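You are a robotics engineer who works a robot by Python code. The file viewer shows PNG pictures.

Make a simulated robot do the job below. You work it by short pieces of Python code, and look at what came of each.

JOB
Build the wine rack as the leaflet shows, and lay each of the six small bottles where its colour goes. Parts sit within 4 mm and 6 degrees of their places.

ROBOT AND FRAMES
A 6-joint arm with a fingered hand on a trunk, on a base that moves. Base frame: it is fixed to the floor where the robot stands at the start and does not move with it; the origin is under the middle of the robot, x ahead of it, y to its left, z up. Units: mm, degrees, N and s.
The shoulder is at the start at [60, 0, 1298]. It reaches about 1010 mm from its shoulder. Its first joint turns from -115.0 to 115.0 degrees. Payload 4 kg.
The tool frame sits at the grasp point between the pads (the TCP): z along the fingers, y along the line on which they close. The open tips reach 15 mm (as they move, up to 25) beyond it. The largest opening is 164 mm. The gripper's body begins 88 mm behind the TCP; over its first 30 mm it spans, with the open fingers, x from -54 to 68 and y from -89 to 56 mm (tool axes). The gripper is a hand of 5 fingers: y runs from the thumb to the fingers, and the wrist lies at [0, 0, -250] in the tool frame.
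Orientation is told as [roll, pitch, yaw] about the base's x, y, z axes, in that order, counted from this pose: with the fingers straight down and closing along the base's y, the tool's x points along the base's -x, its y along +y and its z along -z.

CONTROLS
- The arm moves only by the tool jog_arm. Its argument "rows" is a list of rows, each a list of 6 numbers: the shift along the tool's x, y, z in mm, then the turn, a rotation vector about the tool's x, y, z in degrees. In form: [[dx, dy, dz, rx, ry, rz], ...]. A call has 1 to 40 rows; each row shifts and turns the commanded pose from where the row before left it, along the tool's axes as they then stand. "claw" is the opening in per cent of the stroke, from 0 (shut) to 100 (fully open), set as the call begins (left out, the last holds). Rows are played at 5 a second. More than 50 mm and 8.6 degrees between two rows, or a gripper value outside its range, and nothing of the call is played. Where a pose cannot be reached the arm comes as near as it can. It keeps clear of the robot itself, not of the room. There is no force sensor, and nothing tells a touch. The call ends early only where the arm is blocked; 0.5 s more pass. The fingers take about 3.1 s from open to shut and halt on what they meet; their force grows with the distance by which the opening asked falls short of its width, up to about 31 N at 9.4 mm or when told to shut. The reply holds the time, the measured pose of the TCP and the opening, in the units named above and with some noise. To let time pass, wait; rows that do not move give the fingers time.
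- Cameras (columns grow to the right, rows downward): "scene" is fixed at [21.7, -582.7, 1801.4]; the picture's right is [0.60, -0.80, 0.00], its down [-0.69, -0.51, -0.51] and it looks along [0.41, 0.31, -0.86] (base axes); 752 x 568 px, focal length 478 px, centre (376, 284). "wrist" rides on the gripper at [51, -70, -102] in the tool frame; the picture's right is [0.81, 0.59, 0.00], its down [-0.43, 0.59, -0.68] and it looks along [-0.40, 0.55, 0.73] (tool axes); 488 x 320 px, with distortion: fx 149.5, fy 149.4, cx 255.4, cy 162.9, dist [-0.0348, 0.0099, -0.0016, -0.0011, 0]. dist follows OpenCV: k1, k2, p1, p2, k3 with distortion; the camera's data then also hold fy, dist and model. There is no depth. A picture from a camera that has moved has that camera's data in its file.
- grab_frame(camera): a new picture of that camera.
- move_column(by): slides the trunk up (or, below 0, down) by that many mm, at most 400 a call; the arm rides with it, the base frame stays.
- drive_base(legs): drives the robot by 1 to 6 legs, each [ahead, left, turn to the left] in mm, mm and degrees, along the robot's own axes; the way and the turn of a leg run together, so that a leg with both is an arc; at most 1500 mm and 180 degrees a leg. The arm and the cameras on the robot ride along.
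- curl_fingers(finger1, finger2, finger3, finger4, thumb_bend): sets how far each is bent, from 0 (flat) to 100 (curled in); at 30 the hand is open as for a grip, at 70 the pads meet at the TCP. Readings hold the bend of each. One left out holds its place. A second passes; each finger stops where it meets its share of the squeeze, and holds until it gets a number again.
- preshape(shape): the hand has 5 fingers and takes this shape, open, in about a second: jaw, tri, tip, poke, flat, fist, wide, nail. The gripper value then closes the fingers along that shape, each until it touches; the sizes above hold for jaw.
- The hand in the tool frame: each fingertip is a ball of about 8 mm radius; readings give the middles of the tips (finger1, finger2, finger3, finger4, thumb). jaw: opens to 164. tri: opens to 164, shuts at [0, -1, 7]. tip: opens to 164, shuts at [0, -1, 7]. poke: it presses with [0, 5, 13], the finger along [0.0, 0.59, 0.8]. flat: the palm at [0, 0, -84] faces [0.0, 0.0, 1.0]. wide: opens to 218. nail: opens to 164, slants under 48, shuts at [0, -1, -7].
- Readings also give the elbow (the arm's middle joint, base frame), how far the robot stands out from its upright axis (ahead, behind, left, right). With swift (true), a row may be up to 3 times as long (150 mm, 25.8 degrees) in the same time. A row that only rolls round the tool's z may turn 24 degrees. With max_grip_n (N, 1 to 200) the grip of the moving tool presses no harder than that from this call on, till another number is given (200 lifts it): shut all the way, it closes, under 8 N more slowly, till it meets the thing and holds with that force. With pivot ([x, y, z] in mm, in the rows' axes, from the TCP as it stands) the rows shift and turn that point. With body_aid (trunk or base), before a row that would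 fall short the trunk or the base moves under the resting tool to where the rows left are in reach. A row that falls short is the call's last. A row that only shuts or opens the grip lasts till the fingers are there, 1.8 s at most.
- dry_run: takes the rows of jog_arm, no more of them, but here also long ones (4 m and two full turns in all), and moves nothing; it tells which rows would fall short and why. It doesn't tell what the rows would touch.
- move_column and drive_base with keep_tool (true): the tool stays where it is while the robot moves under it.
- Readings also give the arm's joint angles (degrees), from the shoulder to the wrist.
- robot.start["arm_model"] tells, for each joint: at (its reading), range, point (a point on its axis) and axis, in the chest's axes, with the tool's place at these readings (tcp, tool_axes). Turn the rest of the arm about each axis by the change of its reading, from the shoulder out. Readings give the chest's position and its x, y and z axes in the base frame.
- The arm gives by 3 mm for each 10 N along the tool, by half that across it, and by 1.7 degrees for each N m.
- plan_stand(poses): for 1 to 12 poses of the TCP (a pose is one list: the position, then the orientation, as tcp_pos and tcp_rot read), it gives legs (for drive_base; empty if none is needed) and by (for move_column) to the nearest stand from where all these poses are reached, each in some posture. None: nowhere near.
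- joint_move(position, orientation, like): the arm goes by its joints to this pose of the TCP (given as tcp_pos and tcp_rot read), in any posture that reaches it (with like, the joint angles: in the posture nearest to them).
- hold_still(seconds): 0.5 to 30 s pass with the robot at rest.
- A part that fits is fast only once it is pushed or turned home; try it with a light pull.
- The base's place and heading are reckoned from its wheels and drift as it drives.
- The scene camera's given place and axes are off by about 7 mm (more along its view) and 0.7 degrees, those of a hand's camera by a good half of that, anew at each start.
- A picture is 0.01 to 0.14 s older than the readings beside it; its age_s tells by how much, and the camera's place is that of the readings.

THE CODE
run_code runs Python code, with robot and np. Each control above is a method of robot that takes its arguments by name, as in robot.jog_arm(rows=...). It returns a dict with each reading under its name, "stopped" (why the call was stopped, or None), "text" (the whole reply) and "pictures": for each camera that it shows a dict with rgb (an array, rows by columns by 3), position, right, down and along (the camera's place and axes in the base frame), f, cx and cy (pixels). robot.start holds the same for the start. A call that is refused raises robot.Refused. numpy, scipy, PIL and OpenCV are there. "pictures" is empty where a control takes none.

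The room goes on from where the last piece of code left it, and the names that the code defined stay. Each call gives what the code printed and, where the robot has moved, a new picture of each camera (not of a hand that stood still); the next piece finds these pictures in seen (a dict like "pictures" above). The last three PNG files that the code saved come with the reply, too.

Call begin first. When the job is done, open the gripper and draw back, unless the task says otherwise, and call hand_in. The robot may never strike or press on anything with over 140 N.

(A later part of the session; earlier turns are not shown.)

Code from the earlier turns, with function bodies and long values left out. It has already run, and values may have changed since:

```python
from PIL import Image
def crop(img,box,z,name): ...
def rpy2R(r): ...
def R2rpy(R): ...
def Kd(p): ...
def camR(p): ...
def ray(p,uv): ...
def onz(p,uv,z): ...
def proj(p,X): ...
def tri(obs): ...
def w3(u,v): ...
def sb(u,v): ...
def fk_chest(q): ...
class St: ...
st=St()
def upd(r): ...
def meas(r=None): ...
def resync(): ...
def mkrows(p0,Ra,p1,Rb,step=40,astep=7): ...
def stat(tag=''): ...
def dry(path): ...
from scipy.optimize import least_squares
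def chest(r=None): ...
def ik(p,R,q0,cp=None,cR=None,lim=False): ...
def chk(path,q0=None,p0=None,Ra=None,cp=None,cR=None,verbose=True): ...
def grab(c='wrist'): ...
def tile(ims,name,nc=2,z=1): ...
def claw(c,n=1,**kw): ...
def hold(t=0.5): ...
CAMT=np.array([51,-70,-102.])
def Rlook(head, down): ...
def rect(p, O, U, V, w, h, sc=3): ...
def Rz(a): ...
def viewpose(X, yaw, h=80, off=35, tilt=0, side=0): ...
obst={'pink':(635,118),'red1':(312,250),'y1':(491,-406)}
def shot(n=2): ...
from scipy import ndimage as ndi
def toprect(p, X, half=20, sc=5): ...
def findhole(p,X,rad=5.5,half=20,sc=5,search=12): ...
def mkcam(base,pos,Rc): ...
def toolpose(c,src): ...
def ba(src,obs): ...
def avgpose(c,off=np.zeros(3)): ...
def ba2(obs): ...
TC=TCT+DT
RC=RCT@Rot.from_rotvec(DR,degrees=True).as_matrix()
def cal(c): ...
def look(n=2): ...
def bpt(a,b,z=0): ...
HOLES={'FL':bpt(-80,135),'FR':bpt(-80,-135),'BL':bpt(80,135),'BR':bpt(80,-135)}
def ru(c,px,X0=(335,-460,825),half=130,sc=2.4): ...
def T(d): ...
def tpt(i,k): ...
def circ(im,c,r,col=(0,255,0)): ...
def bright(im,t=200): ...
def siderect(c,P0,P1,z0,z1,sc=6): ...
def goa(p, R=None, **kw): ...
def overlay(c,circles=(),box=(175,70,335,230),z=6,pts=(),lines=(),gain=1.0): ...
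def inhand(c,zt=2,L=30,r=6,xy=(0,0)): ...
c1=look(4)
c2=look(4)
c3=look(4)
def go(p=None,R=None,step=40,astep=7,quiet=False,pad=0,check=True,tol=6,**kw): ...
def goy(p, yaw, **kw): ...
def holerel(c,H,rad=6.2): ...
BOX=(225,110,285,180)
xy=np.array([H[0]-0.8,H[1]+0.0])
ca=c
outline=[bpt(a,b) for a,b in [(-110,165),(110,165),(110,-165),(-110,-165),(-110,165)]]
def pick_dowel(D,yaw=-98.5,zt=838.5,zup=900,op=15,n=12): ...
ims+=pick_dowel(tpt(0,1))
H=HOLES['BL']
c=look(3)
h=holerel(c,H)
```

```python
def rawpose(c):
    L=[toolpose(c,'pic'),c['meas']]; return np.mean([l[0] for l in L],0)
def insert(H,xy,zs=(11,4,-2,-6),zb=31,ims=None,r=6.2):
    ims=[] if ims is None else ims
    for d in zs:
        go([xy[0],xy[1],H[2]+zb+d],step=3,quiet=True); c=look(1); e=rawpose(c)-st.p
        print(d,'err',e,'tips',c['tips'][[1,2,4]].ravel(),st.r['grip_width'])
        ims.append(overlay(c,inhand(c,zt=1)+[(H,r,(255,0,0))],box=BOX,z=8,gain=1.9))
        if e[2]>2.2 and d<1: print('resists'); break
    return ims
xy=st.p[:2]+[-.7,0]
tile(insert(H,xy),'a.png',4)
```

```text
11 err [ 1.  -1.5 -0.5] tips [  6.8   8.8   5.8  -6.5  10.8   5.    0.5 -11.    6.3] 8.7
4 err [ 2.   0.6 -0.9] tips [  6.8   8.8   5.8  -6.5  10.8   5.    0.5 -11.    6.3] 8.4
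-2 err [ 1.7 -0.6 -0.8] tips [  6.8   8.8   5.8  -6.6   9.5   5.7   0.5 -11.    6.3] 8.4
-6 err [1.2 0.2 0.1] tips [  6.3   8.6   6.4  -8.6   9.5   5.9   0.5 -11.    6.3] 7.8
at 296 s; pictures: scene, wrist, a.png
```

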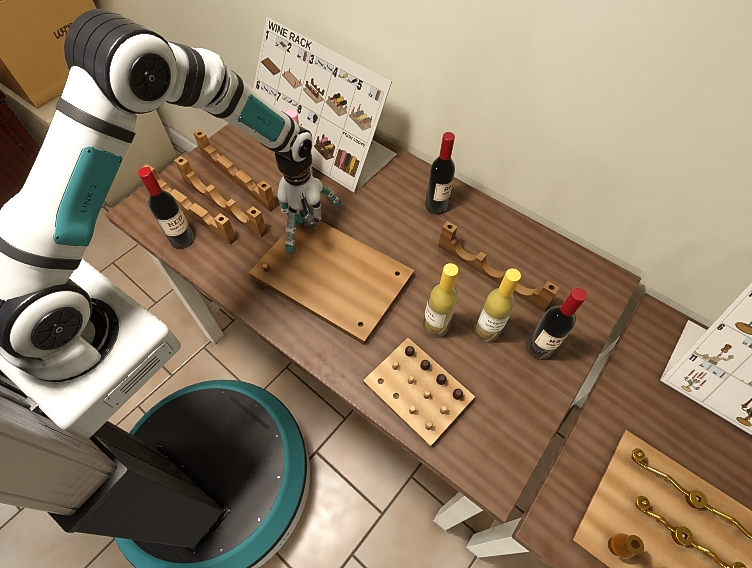

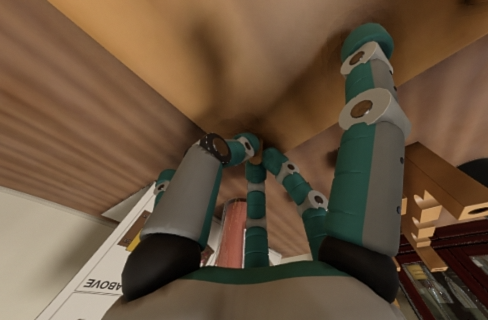

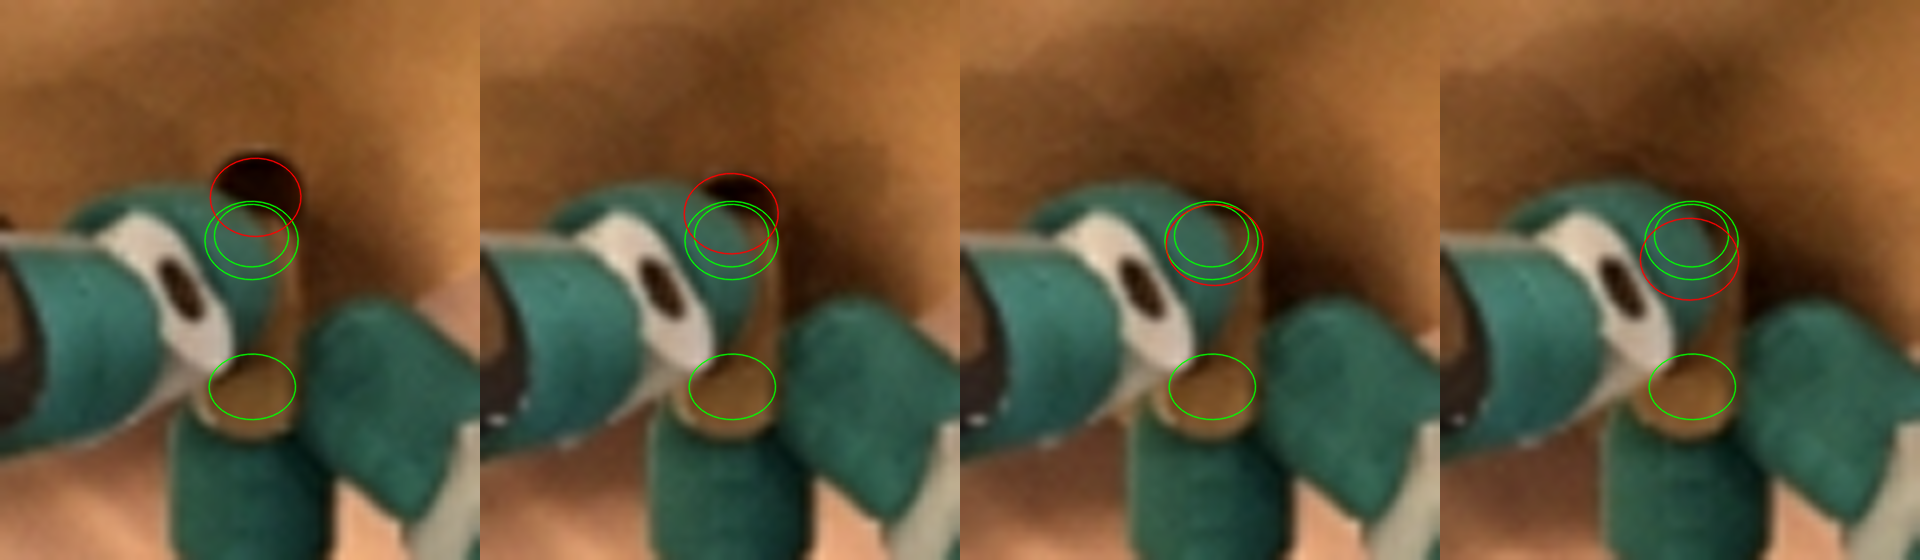

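```python
def finish_dowel(H,xy,ims,zup=78,press=True):
    go([xy[0],xy[1],H[2]+16],step=2,quiet=True); c=look(1); print('bottom err',rawpose(c)-st.p)
    claw(15,2,max_grip_n=31); hold(.6)
    c=look(1); ims.append(overlay(c,[(H+[0,0,14.5],4.8),(H,6.2,(255,0,0))],box=BOX,z=8,gain=1.7))
    if press:
        go([xy[0],xy[1],H[2]+45],step=10,quiet=True); claw(0,1); hold(.8)
        go([H[0],H[1],H[2]+33],step=5,quiet=True); go([H[0],H[1],H[2]+23],step=2,quiet=True,tol=14); c=look(1); print('press: tcp over the hole',rawpose(c)-H)
        go([H[0],H[1],H[2]+45],step=6,quiet=True); claw(15,1)
    go([H[0],H[1],H[2]+zup],step=15,quiet=True); c=look(2); ims.append(overlay(c,[(H+[0,0,14.5],4.8),(H,6.2,(255,0,0))],box=(225,85,285,155),z=8,gain=1.6))
    return ims
def hover(H,ims,yaw=0,hz=54):
    goy([H[0],H[1],H[2]+hz+18],yaw,quiet=True); go([H[0],H[1],H[2]+hz],step=7,quiet=True)
    c=look(3); h=holerel(c,H); rel=c['tR'].T@(h['X']-c['tp']); print(c['tp'],h['X'],'r %.1f rms %.2f'%(h['r'],h['rms']),'hole-tool',rel)
    ims.append(overlay(c,inhand(c,zt=1)+[(h['X'],6.2,(255,0,0))],box=BOX,z=8,gain=1.7)); return rel
ims=finish_dowel(H,xy,[])
go([480,-80,910]); goy([330,-300,910],-50)
ims+=pick_dowel(tpt(0,2))
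goy([330,-300,910],-50); H=HOLES['BR']; goy([450,-220,915],-30); rel=hover(H,ims,yaw=-45)
tile(ims,'a.png',5,.8)
```

```text
bottom err [ 1.   0.6 -1. ]
press: tcp over the hole [ 1.3  0.5 27.8]
 t 311.7 pos [480.0, -82.1, 909.7] rot [0.2, -0.1, 0.0] err [ 0.  -2.1 -0.3] [ 0.2 -0.1  0. ] grip 23.9 q [9.8, 33.1, 0.0, 112.5, 0.2, 34.3, -100.0] 
 t 314.3 pos [327.6, -299.7, 912.1] rot [-0.1, 0.1, -50.2] err [-2.4  0.3  2.1] [ 0.   0.1 -0.2] grip 23.9 q [42.4, 28.5, 0.0, 120.4, -0.1, 31.2, -82.2] 
at [ 301.2 -471.   838.5]
width 6.9
 t 327.2 pos [328.3, -299.3, 908.9] rot [0.3, 0.3, -50.1] err [-1.7  0.7 -1.1] [ 0.4 -0.  -0.1] grip 8.0 q [42.4, 28.9, 0.0, 120.5, 0.7, 30.8, -82.9] 
 t 328.5 pos [449.6, -219.1, 916.1] rot [-0.1, 0.3, -30.1] err [-0.4  0.9  1.1] [ 0.1  0.3 -0.1] grip 8.0 q [26.1, 33.8, 0.0, 109.6, -0.1, 36.7, -86.0] 
[ 553.9 -258.5  876.1] [ 554.1 -258.2  822. ] r 6.2 rms 0.16 hole-tool [-0.1  0.3 54.1]
at 331 s; pictures: scene, wrist, a.png
```

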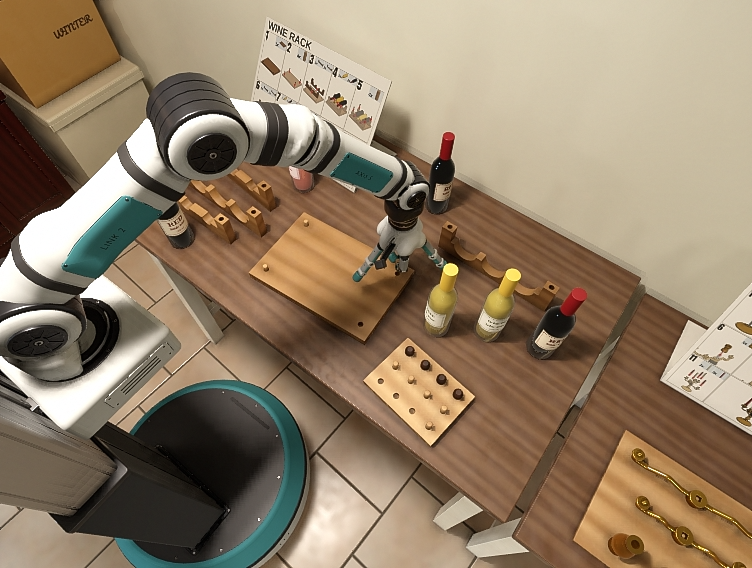

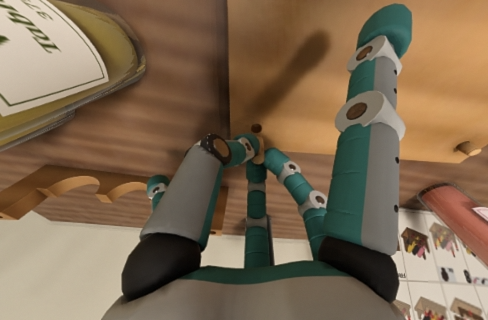

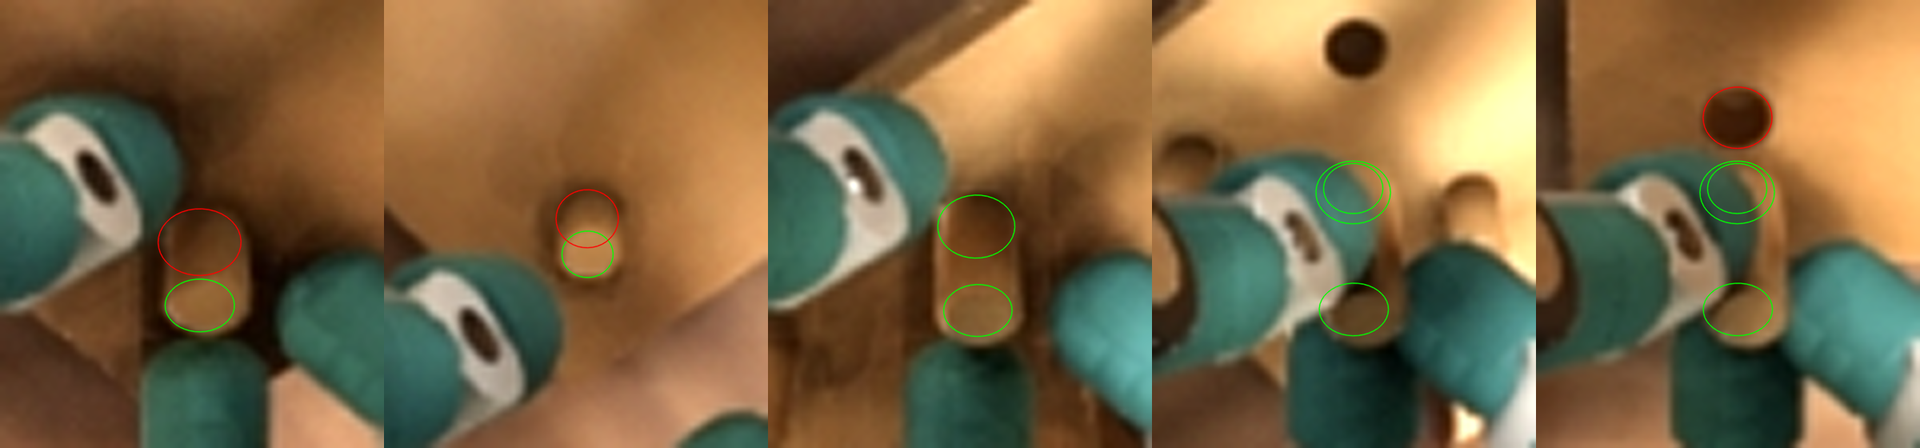

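```python
def toolcam(c): return mkcam(c,TC,RC)
def lin(rgb): return (rgb/255.)**2.2
def toprim(c,zt=1.,r=6.,guess=(0,0),show=True,angs=(-75,80),zoff=1.2):
    # far rim of the held part's top against the teal fingers -> its xy in the tool frame
    tc=toolcam(c); L=c['rgb'].astype(float); f=L[...,0]-L[...,1]
    u=np.array([-51,70.]);u/=np.linalg.norm(u);v=np.array([u[1],-u[0]]); xy=np.array(guess,float)
    for it in range(3):
        P=[]
        for a in np.radians(np.linspace(*angs,24)):
            d=u*np.cos(a)+v*np.sin(a); rs=np.arange(r-3,r+3.5,.1)
            X=np.c_[xy+np.outer(rs,d),np.full(len(rs),zt+zoff)]; uv=proj(tc,X)
            pr=ndi.map_coordinates(f,[uv[:,1],uv[:,0]],order=3,prefilter=True)
            if pr[-5:].mean()>-2 or pr[:5].mean()<5: continue
            g=-np.gradient(pr); w=np.clip(g-.5*g.max(),0,None); P.append(xy+d*(w*rs).sum()/w.sum())
        P=np.array(P)
        if len(P)<5: return None
        so=least_squares(lambda z:np.linalg.norm(P-z,axis=1)-r,xy,loss='soft_l1',f_scale=.3); xy=so.x
    print('top in hand',np.round(xy,2).tolist(),'n',len(P),'rms %.2f'%np.sqrt(np.mean(so.fun**2)))
    return xy
cn=look(3)
for x in (c1,c2,c3,cn): xy=toprim(x)
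Image.fromarray(overlay(cn,inhand(cn,zt=1,xy=xy),box=(235,120,280,175),z=16,gain=1.5)).save('a.png'); print(cn['tips'])
```

```text
top in hand [-0.74, 0.57] n 22 rms 0.11
top in hand [-0.69, 0.59] n 21 rms 0.11
top in hand [-0.76, 1.34] n 22 rms 0.09
top in hand [-0.28, 2.8] n 24 rms 0.17
[[ 99.4 -32.2   1.2]
 [  7.    9.6   6.8]
 [ -6.2   8.8   5.5]
 [-99.9 -31.8  -0.1]
 [  0.1  -9.7   5.4]]
at 332 s; pictures: scene, wrist, a.png
```

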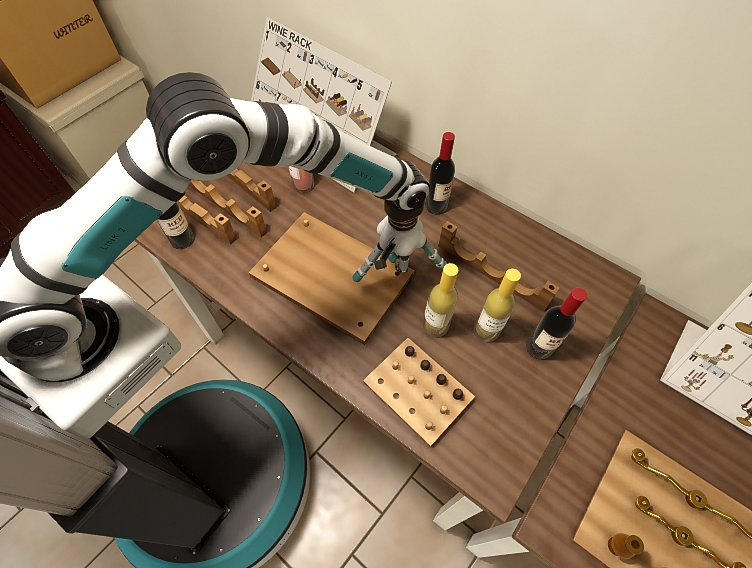

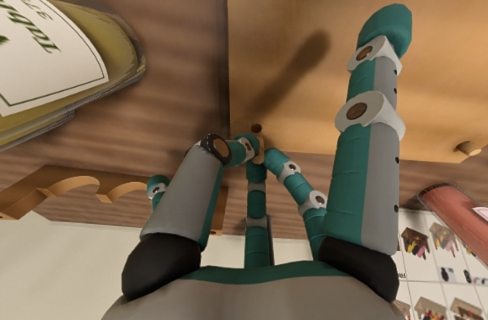

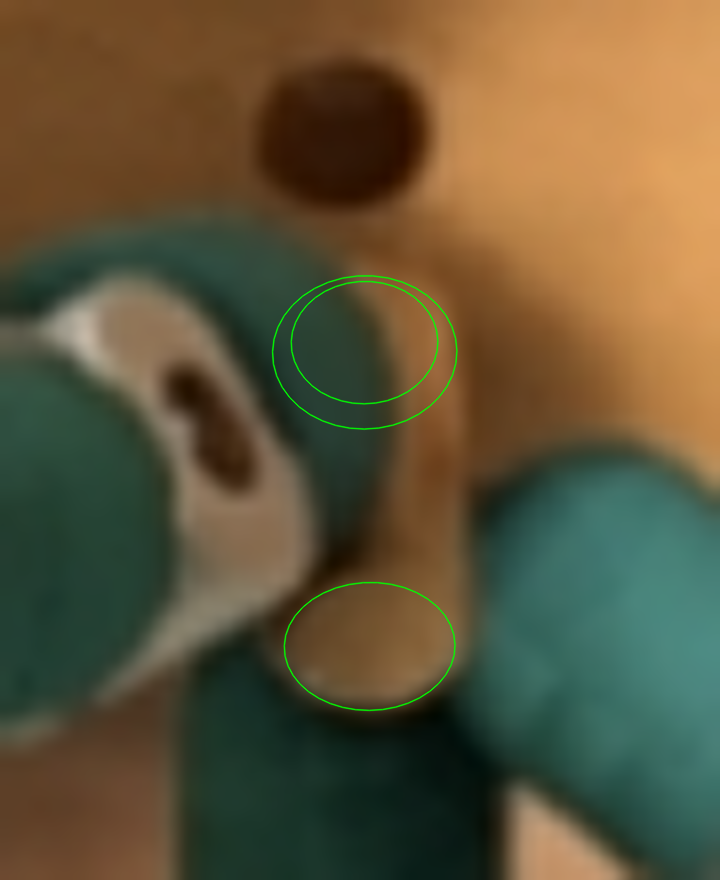

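```python
def aim(rel,inh): return (st.p+st.R@np.array([rel[0]-inh[0],rel[1]-inh[1],0]))[:2]
xy=aim(rel,(0.5,2.0)); tile(insert(H,xy),'a.png',4)
```

```text
11 err [-0.1 -0.5  0.1] tips [ 7.   9.6  6.8 -6.2  8.8  5.5  0.1 -9.7  5.4] 8.0
4 err [-0.8 -0.6 -1.4] tips [ 7.   9.6  6.8 -6.2  8.8  5.5  0.1 -9.7  5.4] 8.0
-2 err [ 1.   1.1 -1.1] tips [  7.8   9.3   6.1  -5.7   9.    5.8  -0.3 -11.5   7.1] 7.3
-6 err [ 0.8  0.3 -0.1] tips [  7.8   9.3   6.1  -5.7   9.    5.8  -0.3 -11.5   7.1] 7.3
at 338 s; pictures: scene, wrist, a.png
```

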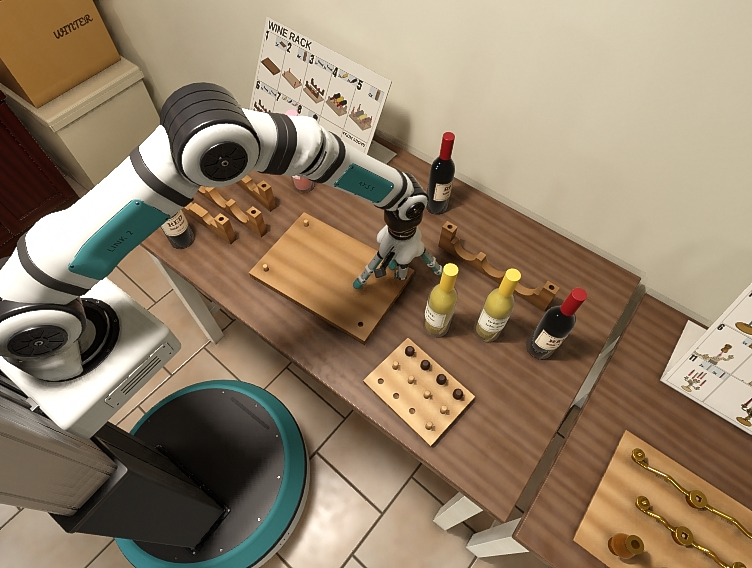

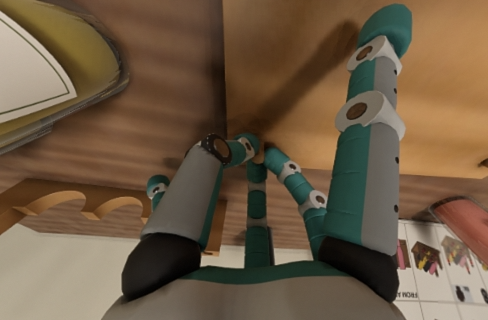

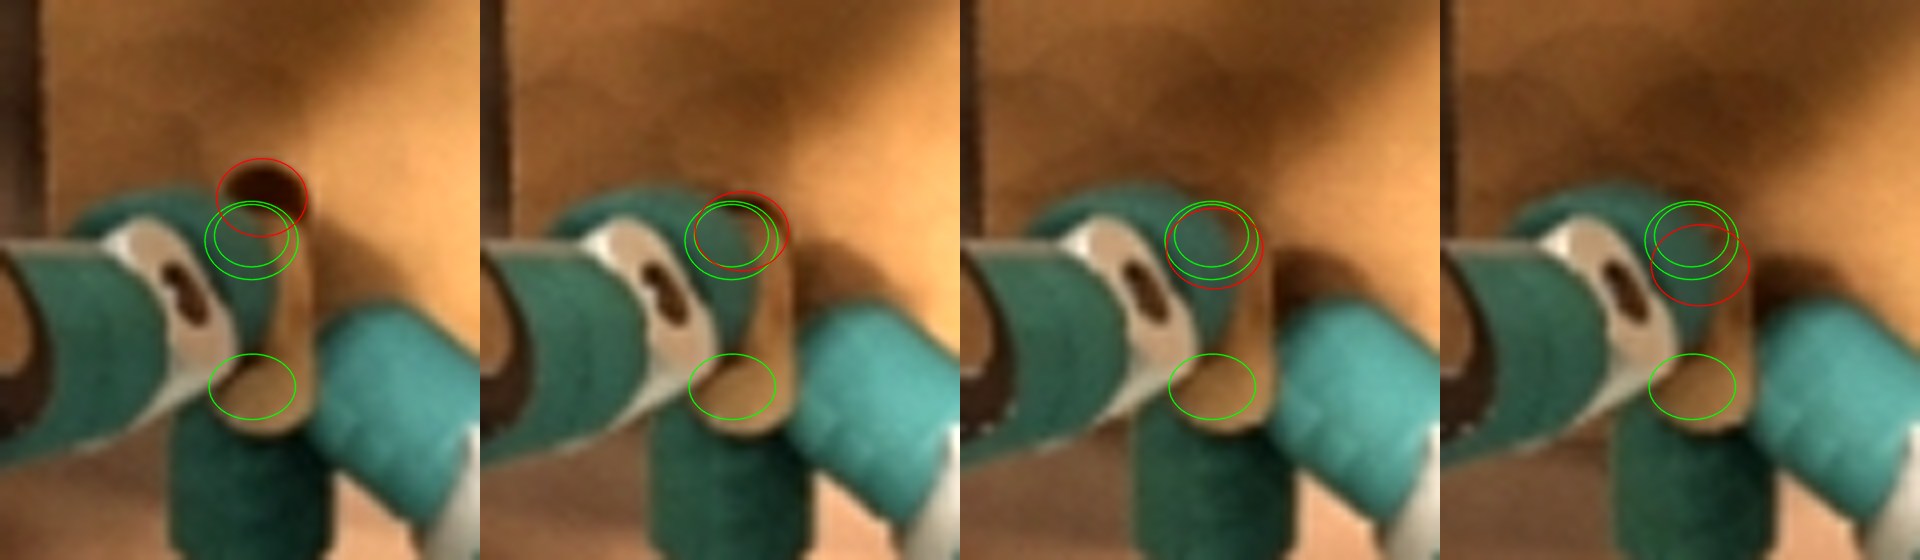

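```python
ims=finish_dowel(H,xy,[])
goy([450,-220,915],-30); goy([330,-300,910],-50)
ims+=pick_dowel(tpt(0,3))
goy([320,-320,910],-50); H=HOLES['FR']; rel=hover(H,ims,yaw=-10); cn=look(2); inh=toprim(cn)
ims.append(overlay(cn,inhand(cn,zt=1,xy=inh),box=BOX,z=8,gain=1.5))
tile(ims,'a.png',3)
```

```text
bottom err [ 0.4 -0.8 -0.1]
press: tcp over the hole [ 0.9  0.3 29. ]
 t 353.4 pos [449.5, -217.2, 915.0] rot [0.3, 0.2, -29.9] err [-0.5  2.8  0. ] [0.4 0.  0.1] grip 24.6 q [26.0, 33.8, 0.0, 109.9, 0.4, 36.3, -86.4] 
 t 354.7 pos [327.4, -298.0, 910.0] rot [0.3, -0.1, -50.0] err [-2.6  2.   0. ] [ 0.1 -0.3  0. ] grip 24.6 q [42.4, 28.7, 0.0, 120.7, 0.6, 30.4, -82.7] 
at [ 295.3 -515.   838.2]
width 7.5
 t 367.5 pos [317.8, -318.0, 910.8] rot [0.2, -0.2, -50.3] err [-2.2  2.   0.8] [-0.  -0.3 -0.3] grip 8.3 q [45.2, 29.2, 0.0, 119.5, 0.4, 31.2, -85.4] 
[ 393.9 -268.3  876.2] [ 395.6 -269.5  822. ] r 6.1 rms 0.15 hole-tool [-2.  -1.  54.2]
top in hand [-2.53, 2.53] n 21 rms 0.18
at 372 s; pictures: scene, wrist, a.png
```

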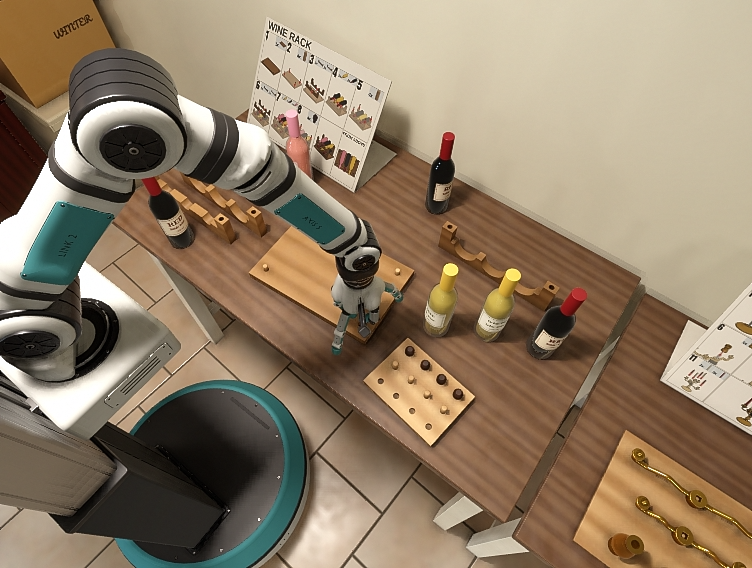

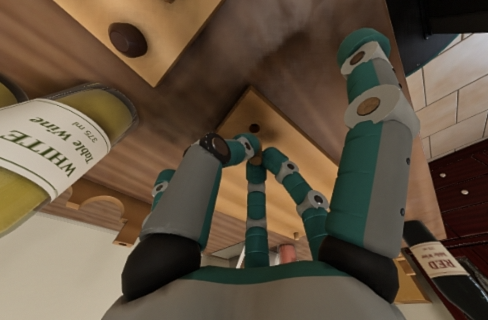

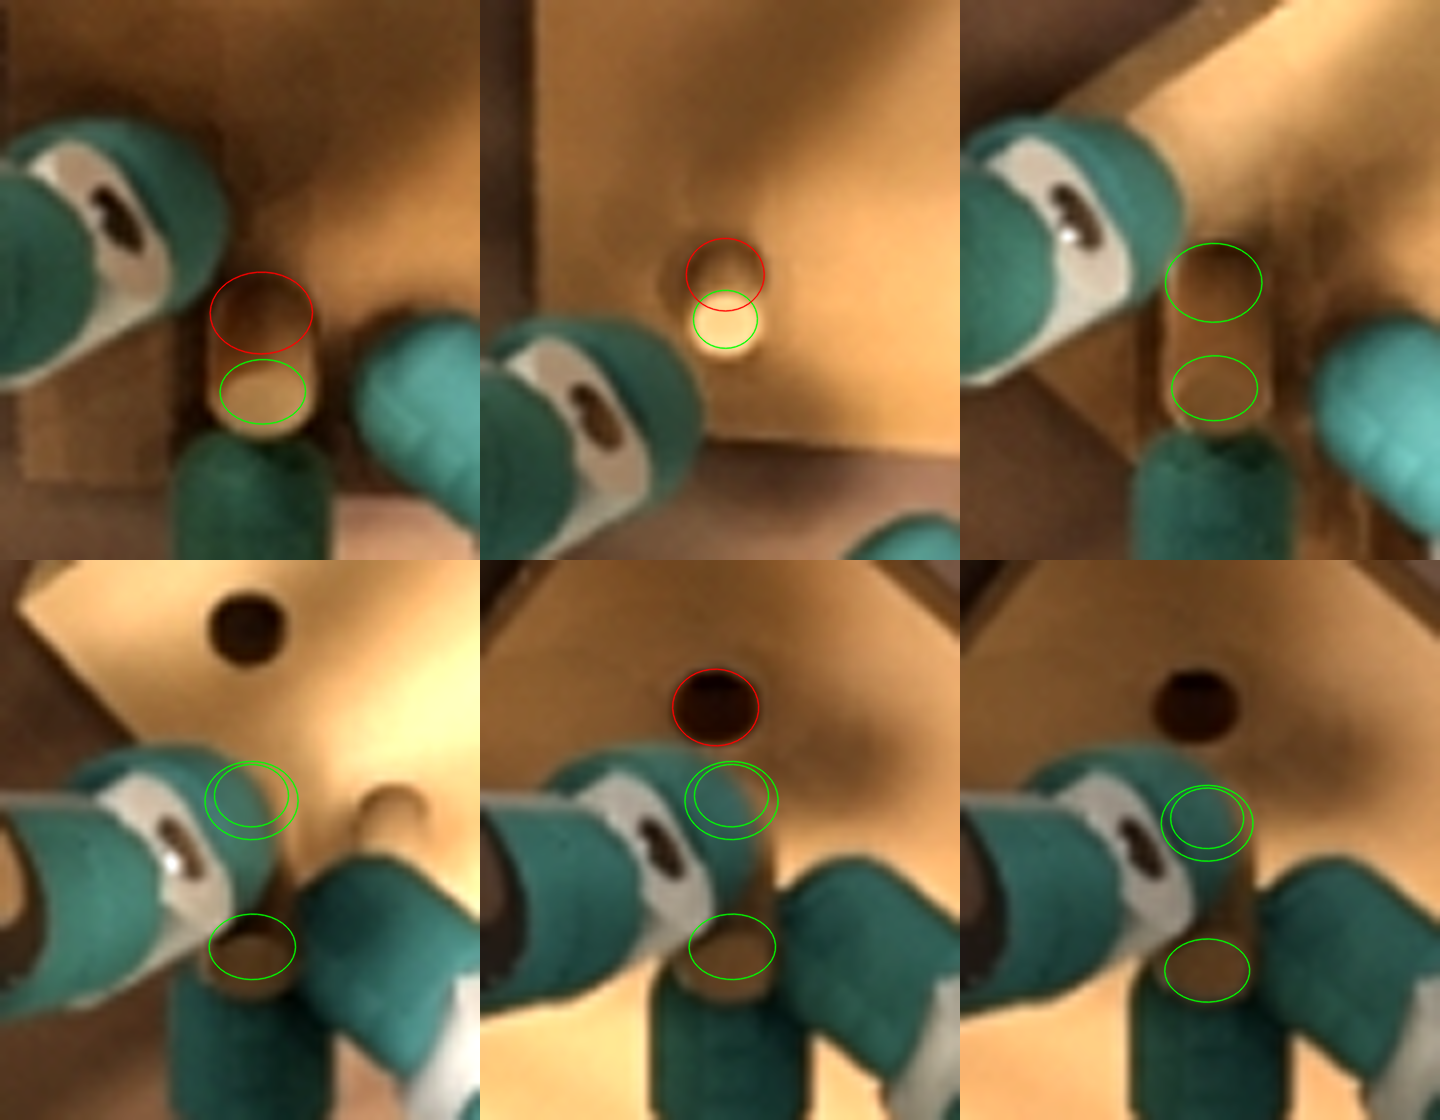

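```python
UU=np.array([-51,70.])/np.hypot(51,70);VV=np.array([UU[1],-UU[0]])
def enh(c,box=(240,120,275,175),z=16,circles=()):
    im=overlay(c,circles,box=box,z=z,gain=1); return im
def stretch(c,lo=40,hi=200):
    d=dict(c); d['rgb']=np.clip((c['rgb'].astype(float)-lo)*255/(hi-lo),0,255).astype(np.uint8); return d
cn=look(4)
tile([enh(stretch(cn,20,170)),enh(stretch(cn,20,170),circles=inhand(cn,zt=0,xy=UU*1.5-VV*.5))],'a.png')
```

```text
at 373 s; pictures: scene, wrist, a.png
```

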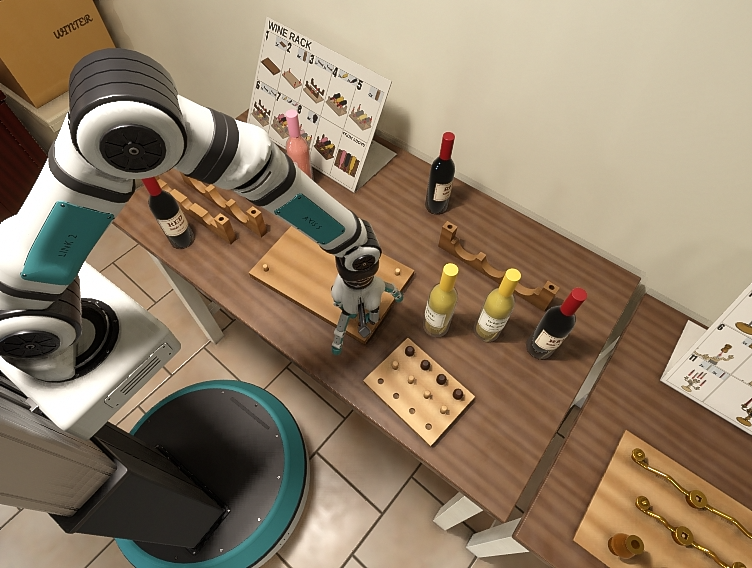

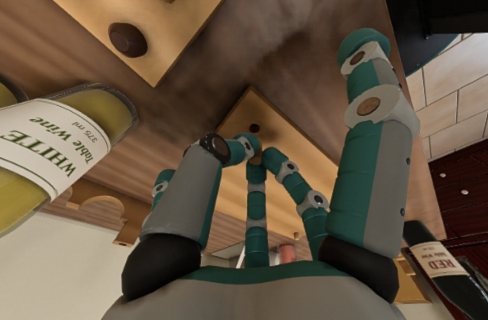

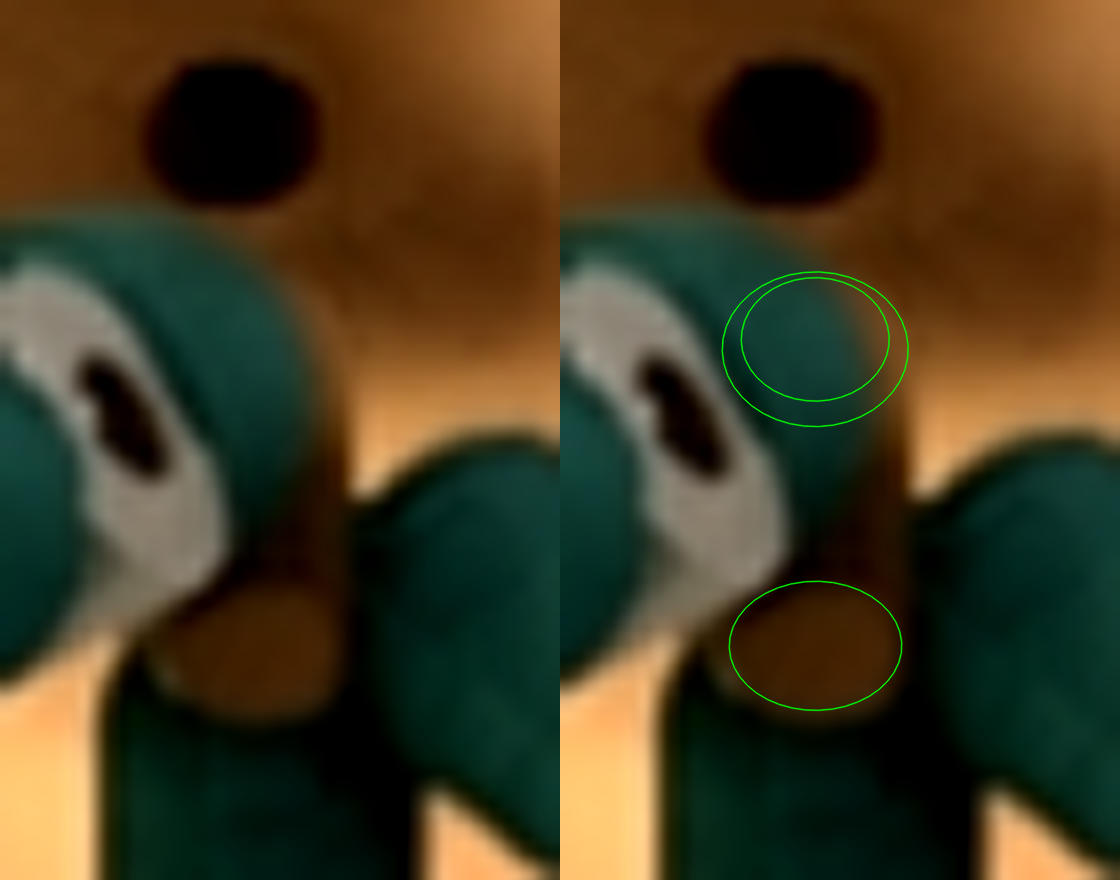

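```python
xy=aim(rel,UU*1.5-VV*.6); print(xy); tile(insert(H,xy,zb=30.5),'a.png',4)
```

```text
[ 394.8 -270.8]
11 err [ 0.   1.2 -0.3] tips [  6.6   8.6   6.5  -6.7  10.2   5.8   0.2 -10.8   4.9] 9.2
4 err [-1.1  0.4 -0.6] tips [  6.6   8.6   6.5  -6.7  10.2   5.8   0.2 -11.1   5.6] 8.8
-2 err [-0.5  0.7 -1.1] tips [  7.8   9.2   6.8  -6.7  10.2   5.8   0.2 -11.1   5.6] 8.0
-6 err [-1.1  0.5 -1.1] tips [  7.8   9.2   6.8  -6.7  10.2   5.8   0.2 -11.1   5.6] 8.2
at 380 s; pictures: scene, wrist, a.png
```

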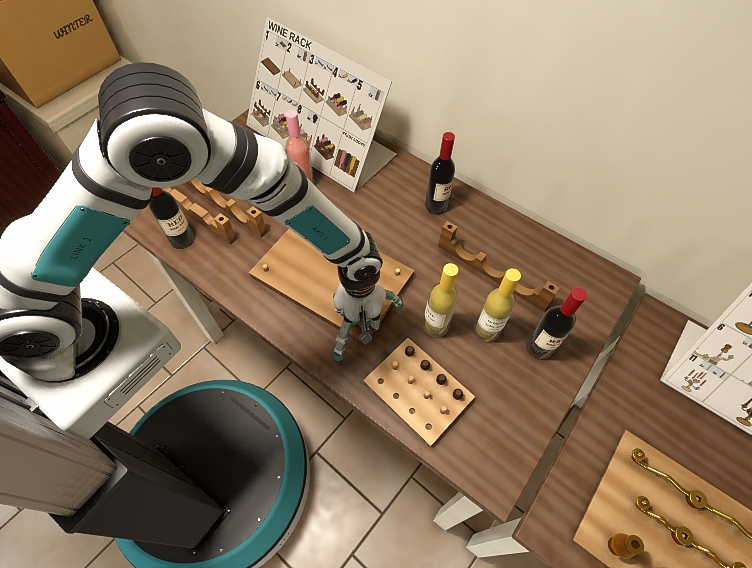

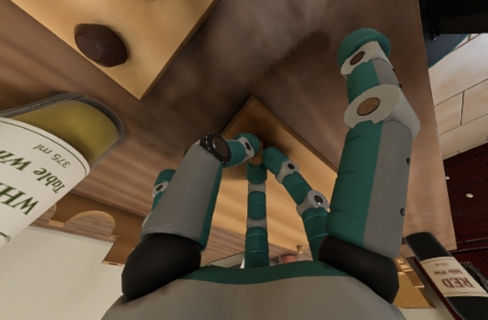

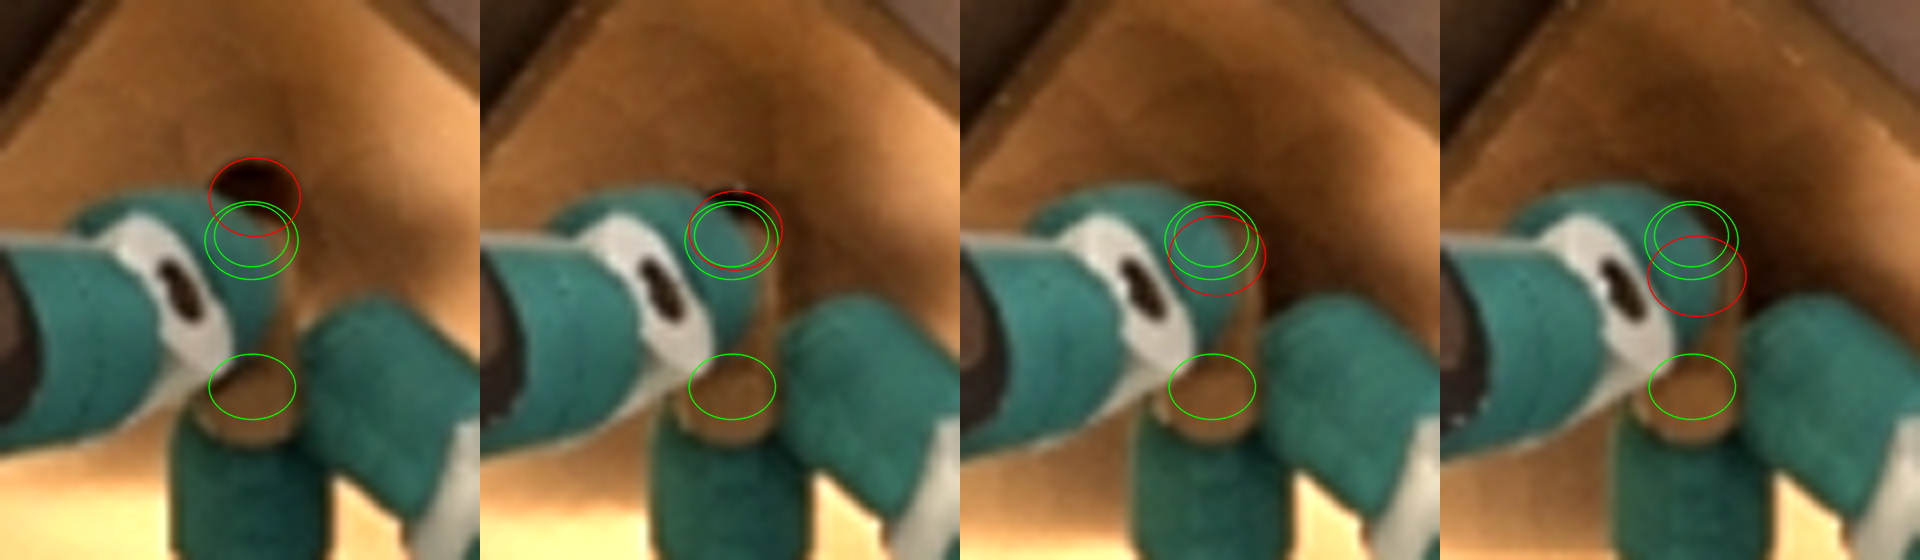

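```python
ims=finish_dowel(H,xy,[]); tile(ims,'b.png',2)
go([440,-130,950]); upd(robot.preshape(shape='jaw')); claw(4,2); hold(.5)
path=[([440,60,970],[0,0,36]),([470,180,970],[0,0,36]),([490,300,970],[0,0,36]),([500,400,970],[0,0,36]),([500,400,970],[0,0,-54]),([480,360,970],[0,0,-144]),([480,230,970],[0,0,-144]),([470,100,970],[0,0,-144]),([440,120,970],[0,0,-220])]
ok,q=chk(path); 
for p,R in path:
    p=np.array(p);c=p+rpy2R(R)@CAMT
    print(p,c,{k:(int(np.linalg.norm(c[:2]-v)),int(np.linalg.norm(p[:2]-v))) for k,v in obst.items()})
```

```text
bottom err [-1.   0.6 -0.5]
press: tcp over the hole [ 0.7  0.3 27.8]
 t 396.5 pos [438.1, -128.9, 950.1] rot [-0.1, 0.2, -10.3] err [-1.9  1.1  0.1] [-0.1  0.2 -0.3] grip 25.4 q [16.4, 25.1, 0.0, 118.1, 0.0, 36.9, -96.1] 
[440.  60. 970.] [ 0.  0. 36.] q [  -7.4   20.6    0.   120.9    0.1   38.3 -118.6] margin 25.3 (j4) err 0.0 dq 4
[470. 180. 970.] [ 0.  0. 36.] q [ -20.7   27.6    0.   109.6    0.    42.7 -105.3] margin 28.4 (j4) err 0.0 dq 4
[490. 300. 970.] [ 0.  0. 36.] q [-31.3  36.6   0.   94.4  -0.   48.9 -94.7] margin 32.1 (j6) err 0.0 dq 4
[500. 400. 970.] [ 0.  0. 36.] q [-38.5  45.9   0.   78.   -0.   56.  -87.4] margin 25.0 (j6) err 0.0 dq 6
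[500. 400. 970.] [  0.   0. -54.] q [-38.5  45.9   0.   78.   -0.   56.    2.6] margin 25.0 (j6) err 0.0 dq 7
[480. 360. 970.] [   0.    0. -144.] q [-36.7  40.    0.   88.4  -0.   51.5  90.8] margin 25.4 (j6) err 0.0 dq 7
[480. 230. 970.] [   0.    0. -144.] q [-25.4  31.2   0.  103.6   0.   45.1  79.4] margin 31.5 (j6) err 0.0 dq 4
[470. 100. 970.] [   0.    0. -144.] q [-11.7  24.9   0.  114.    0.1  40.9  65.7] margin 33.0 (j4) err 0.0 dq 4
[440. 120. 970.] [  0.   0. 140.] q [-15.   22.    0.  118.7   0.   39.2 144.9] margin 27.1 (j7) err 0.0 dq 7
[440  60 970] [ 439.9  -26.6 1072. ] {'pink': (242, 203), 'red1': (304, 229), 'y1': (382, 468)}
[470 180 970] [ 469.9   93.4 1072. ] {'pink': (166, 176), 'red1': (222, 172), 'y1': (499, 586)}
[490 300 970] [ 489.9  213.4 1072. ] {'pink': (173, 232), 'red1': (181, 184), 'y1': (619, 706)}
[500 400 970] [ 499.9  313.4 1072. ] {'pink': (237, 312), 'red1': (198, 240), 'y1': (719, 806)}
[500 400 970] [ 413.4  400.1 1072. ] {'pink': (358, 312), 'red1': (181, 240), 'y1': (809, 806)}
[480 360 970] [ 480.1  446.6 1072. ] {'pink': (363, 287), 'red1': (258, 200), 'y1': (852, 766)}
[480 230 970] [ 480.1  316.6 1072. ] {'pink': (251, 191), 'red1': (180, 169), 'y1': (722, 636)}
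[470 100 970] [ 470.1  186.6 1072. ] {'pink': (178, 165), 'red1': (170, 217), 'y1': (592, 506)}
[440 120 970] [ 524.1  140.8 1072. ] {'pink': (113, 195), 'red1': (238, 182), 'y1': (547, 528)}
at 401 s; pictures: scene, wrist, b.png
```

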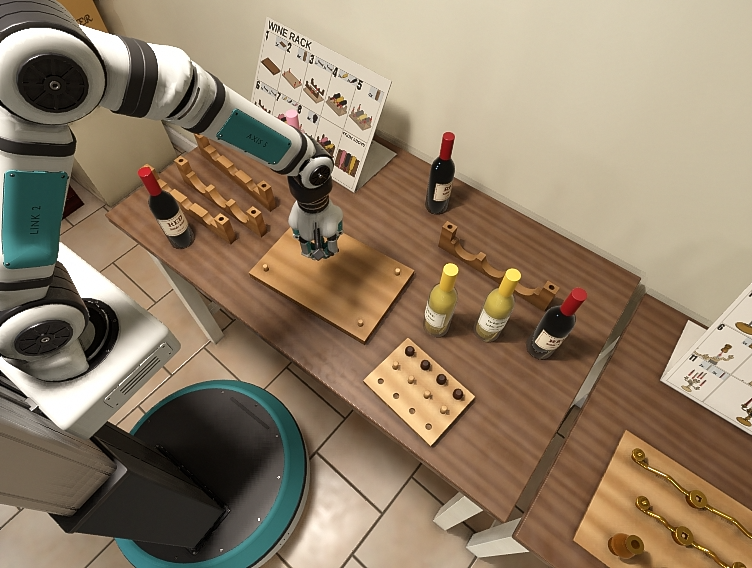

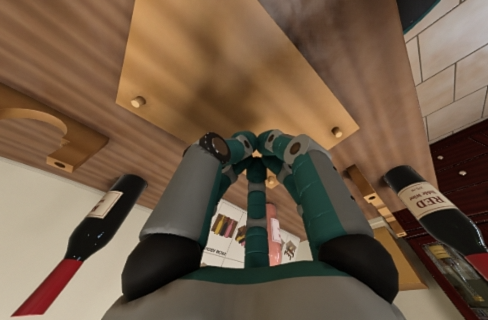

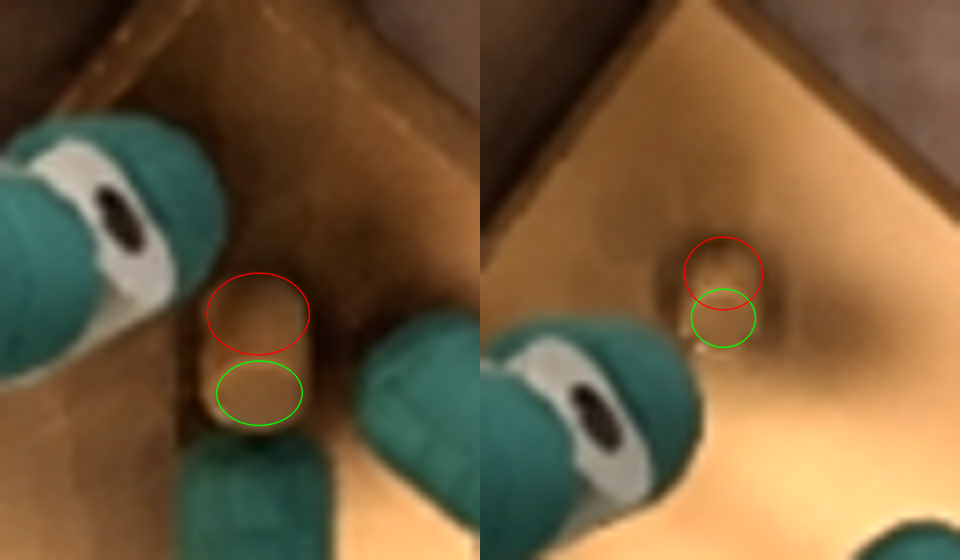

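```python
RV=[]
for p in path[:-1]:
    go(*p,quiet=True); RV.append(look(2))
stat()
tile([c['rgb'] for c in RV],'a.png',3,1.3)
tile([toprect(c,[450,270,880],190,1.25) for c in RV],'b.png',4)
```

```text
t 420.6 pos [469.5, 100.4, 970.6] rot [0.1, -0.1, -144.0] err [-0.5  0.4  0.6] [-0.1  0.   0. ] grip 6.7 q [-11.9, 25.1, 0.0, 113.8, -0.1, 41.2, 66.0]
at 421 s; pictures: scene, wrist, a.png, b.png
```

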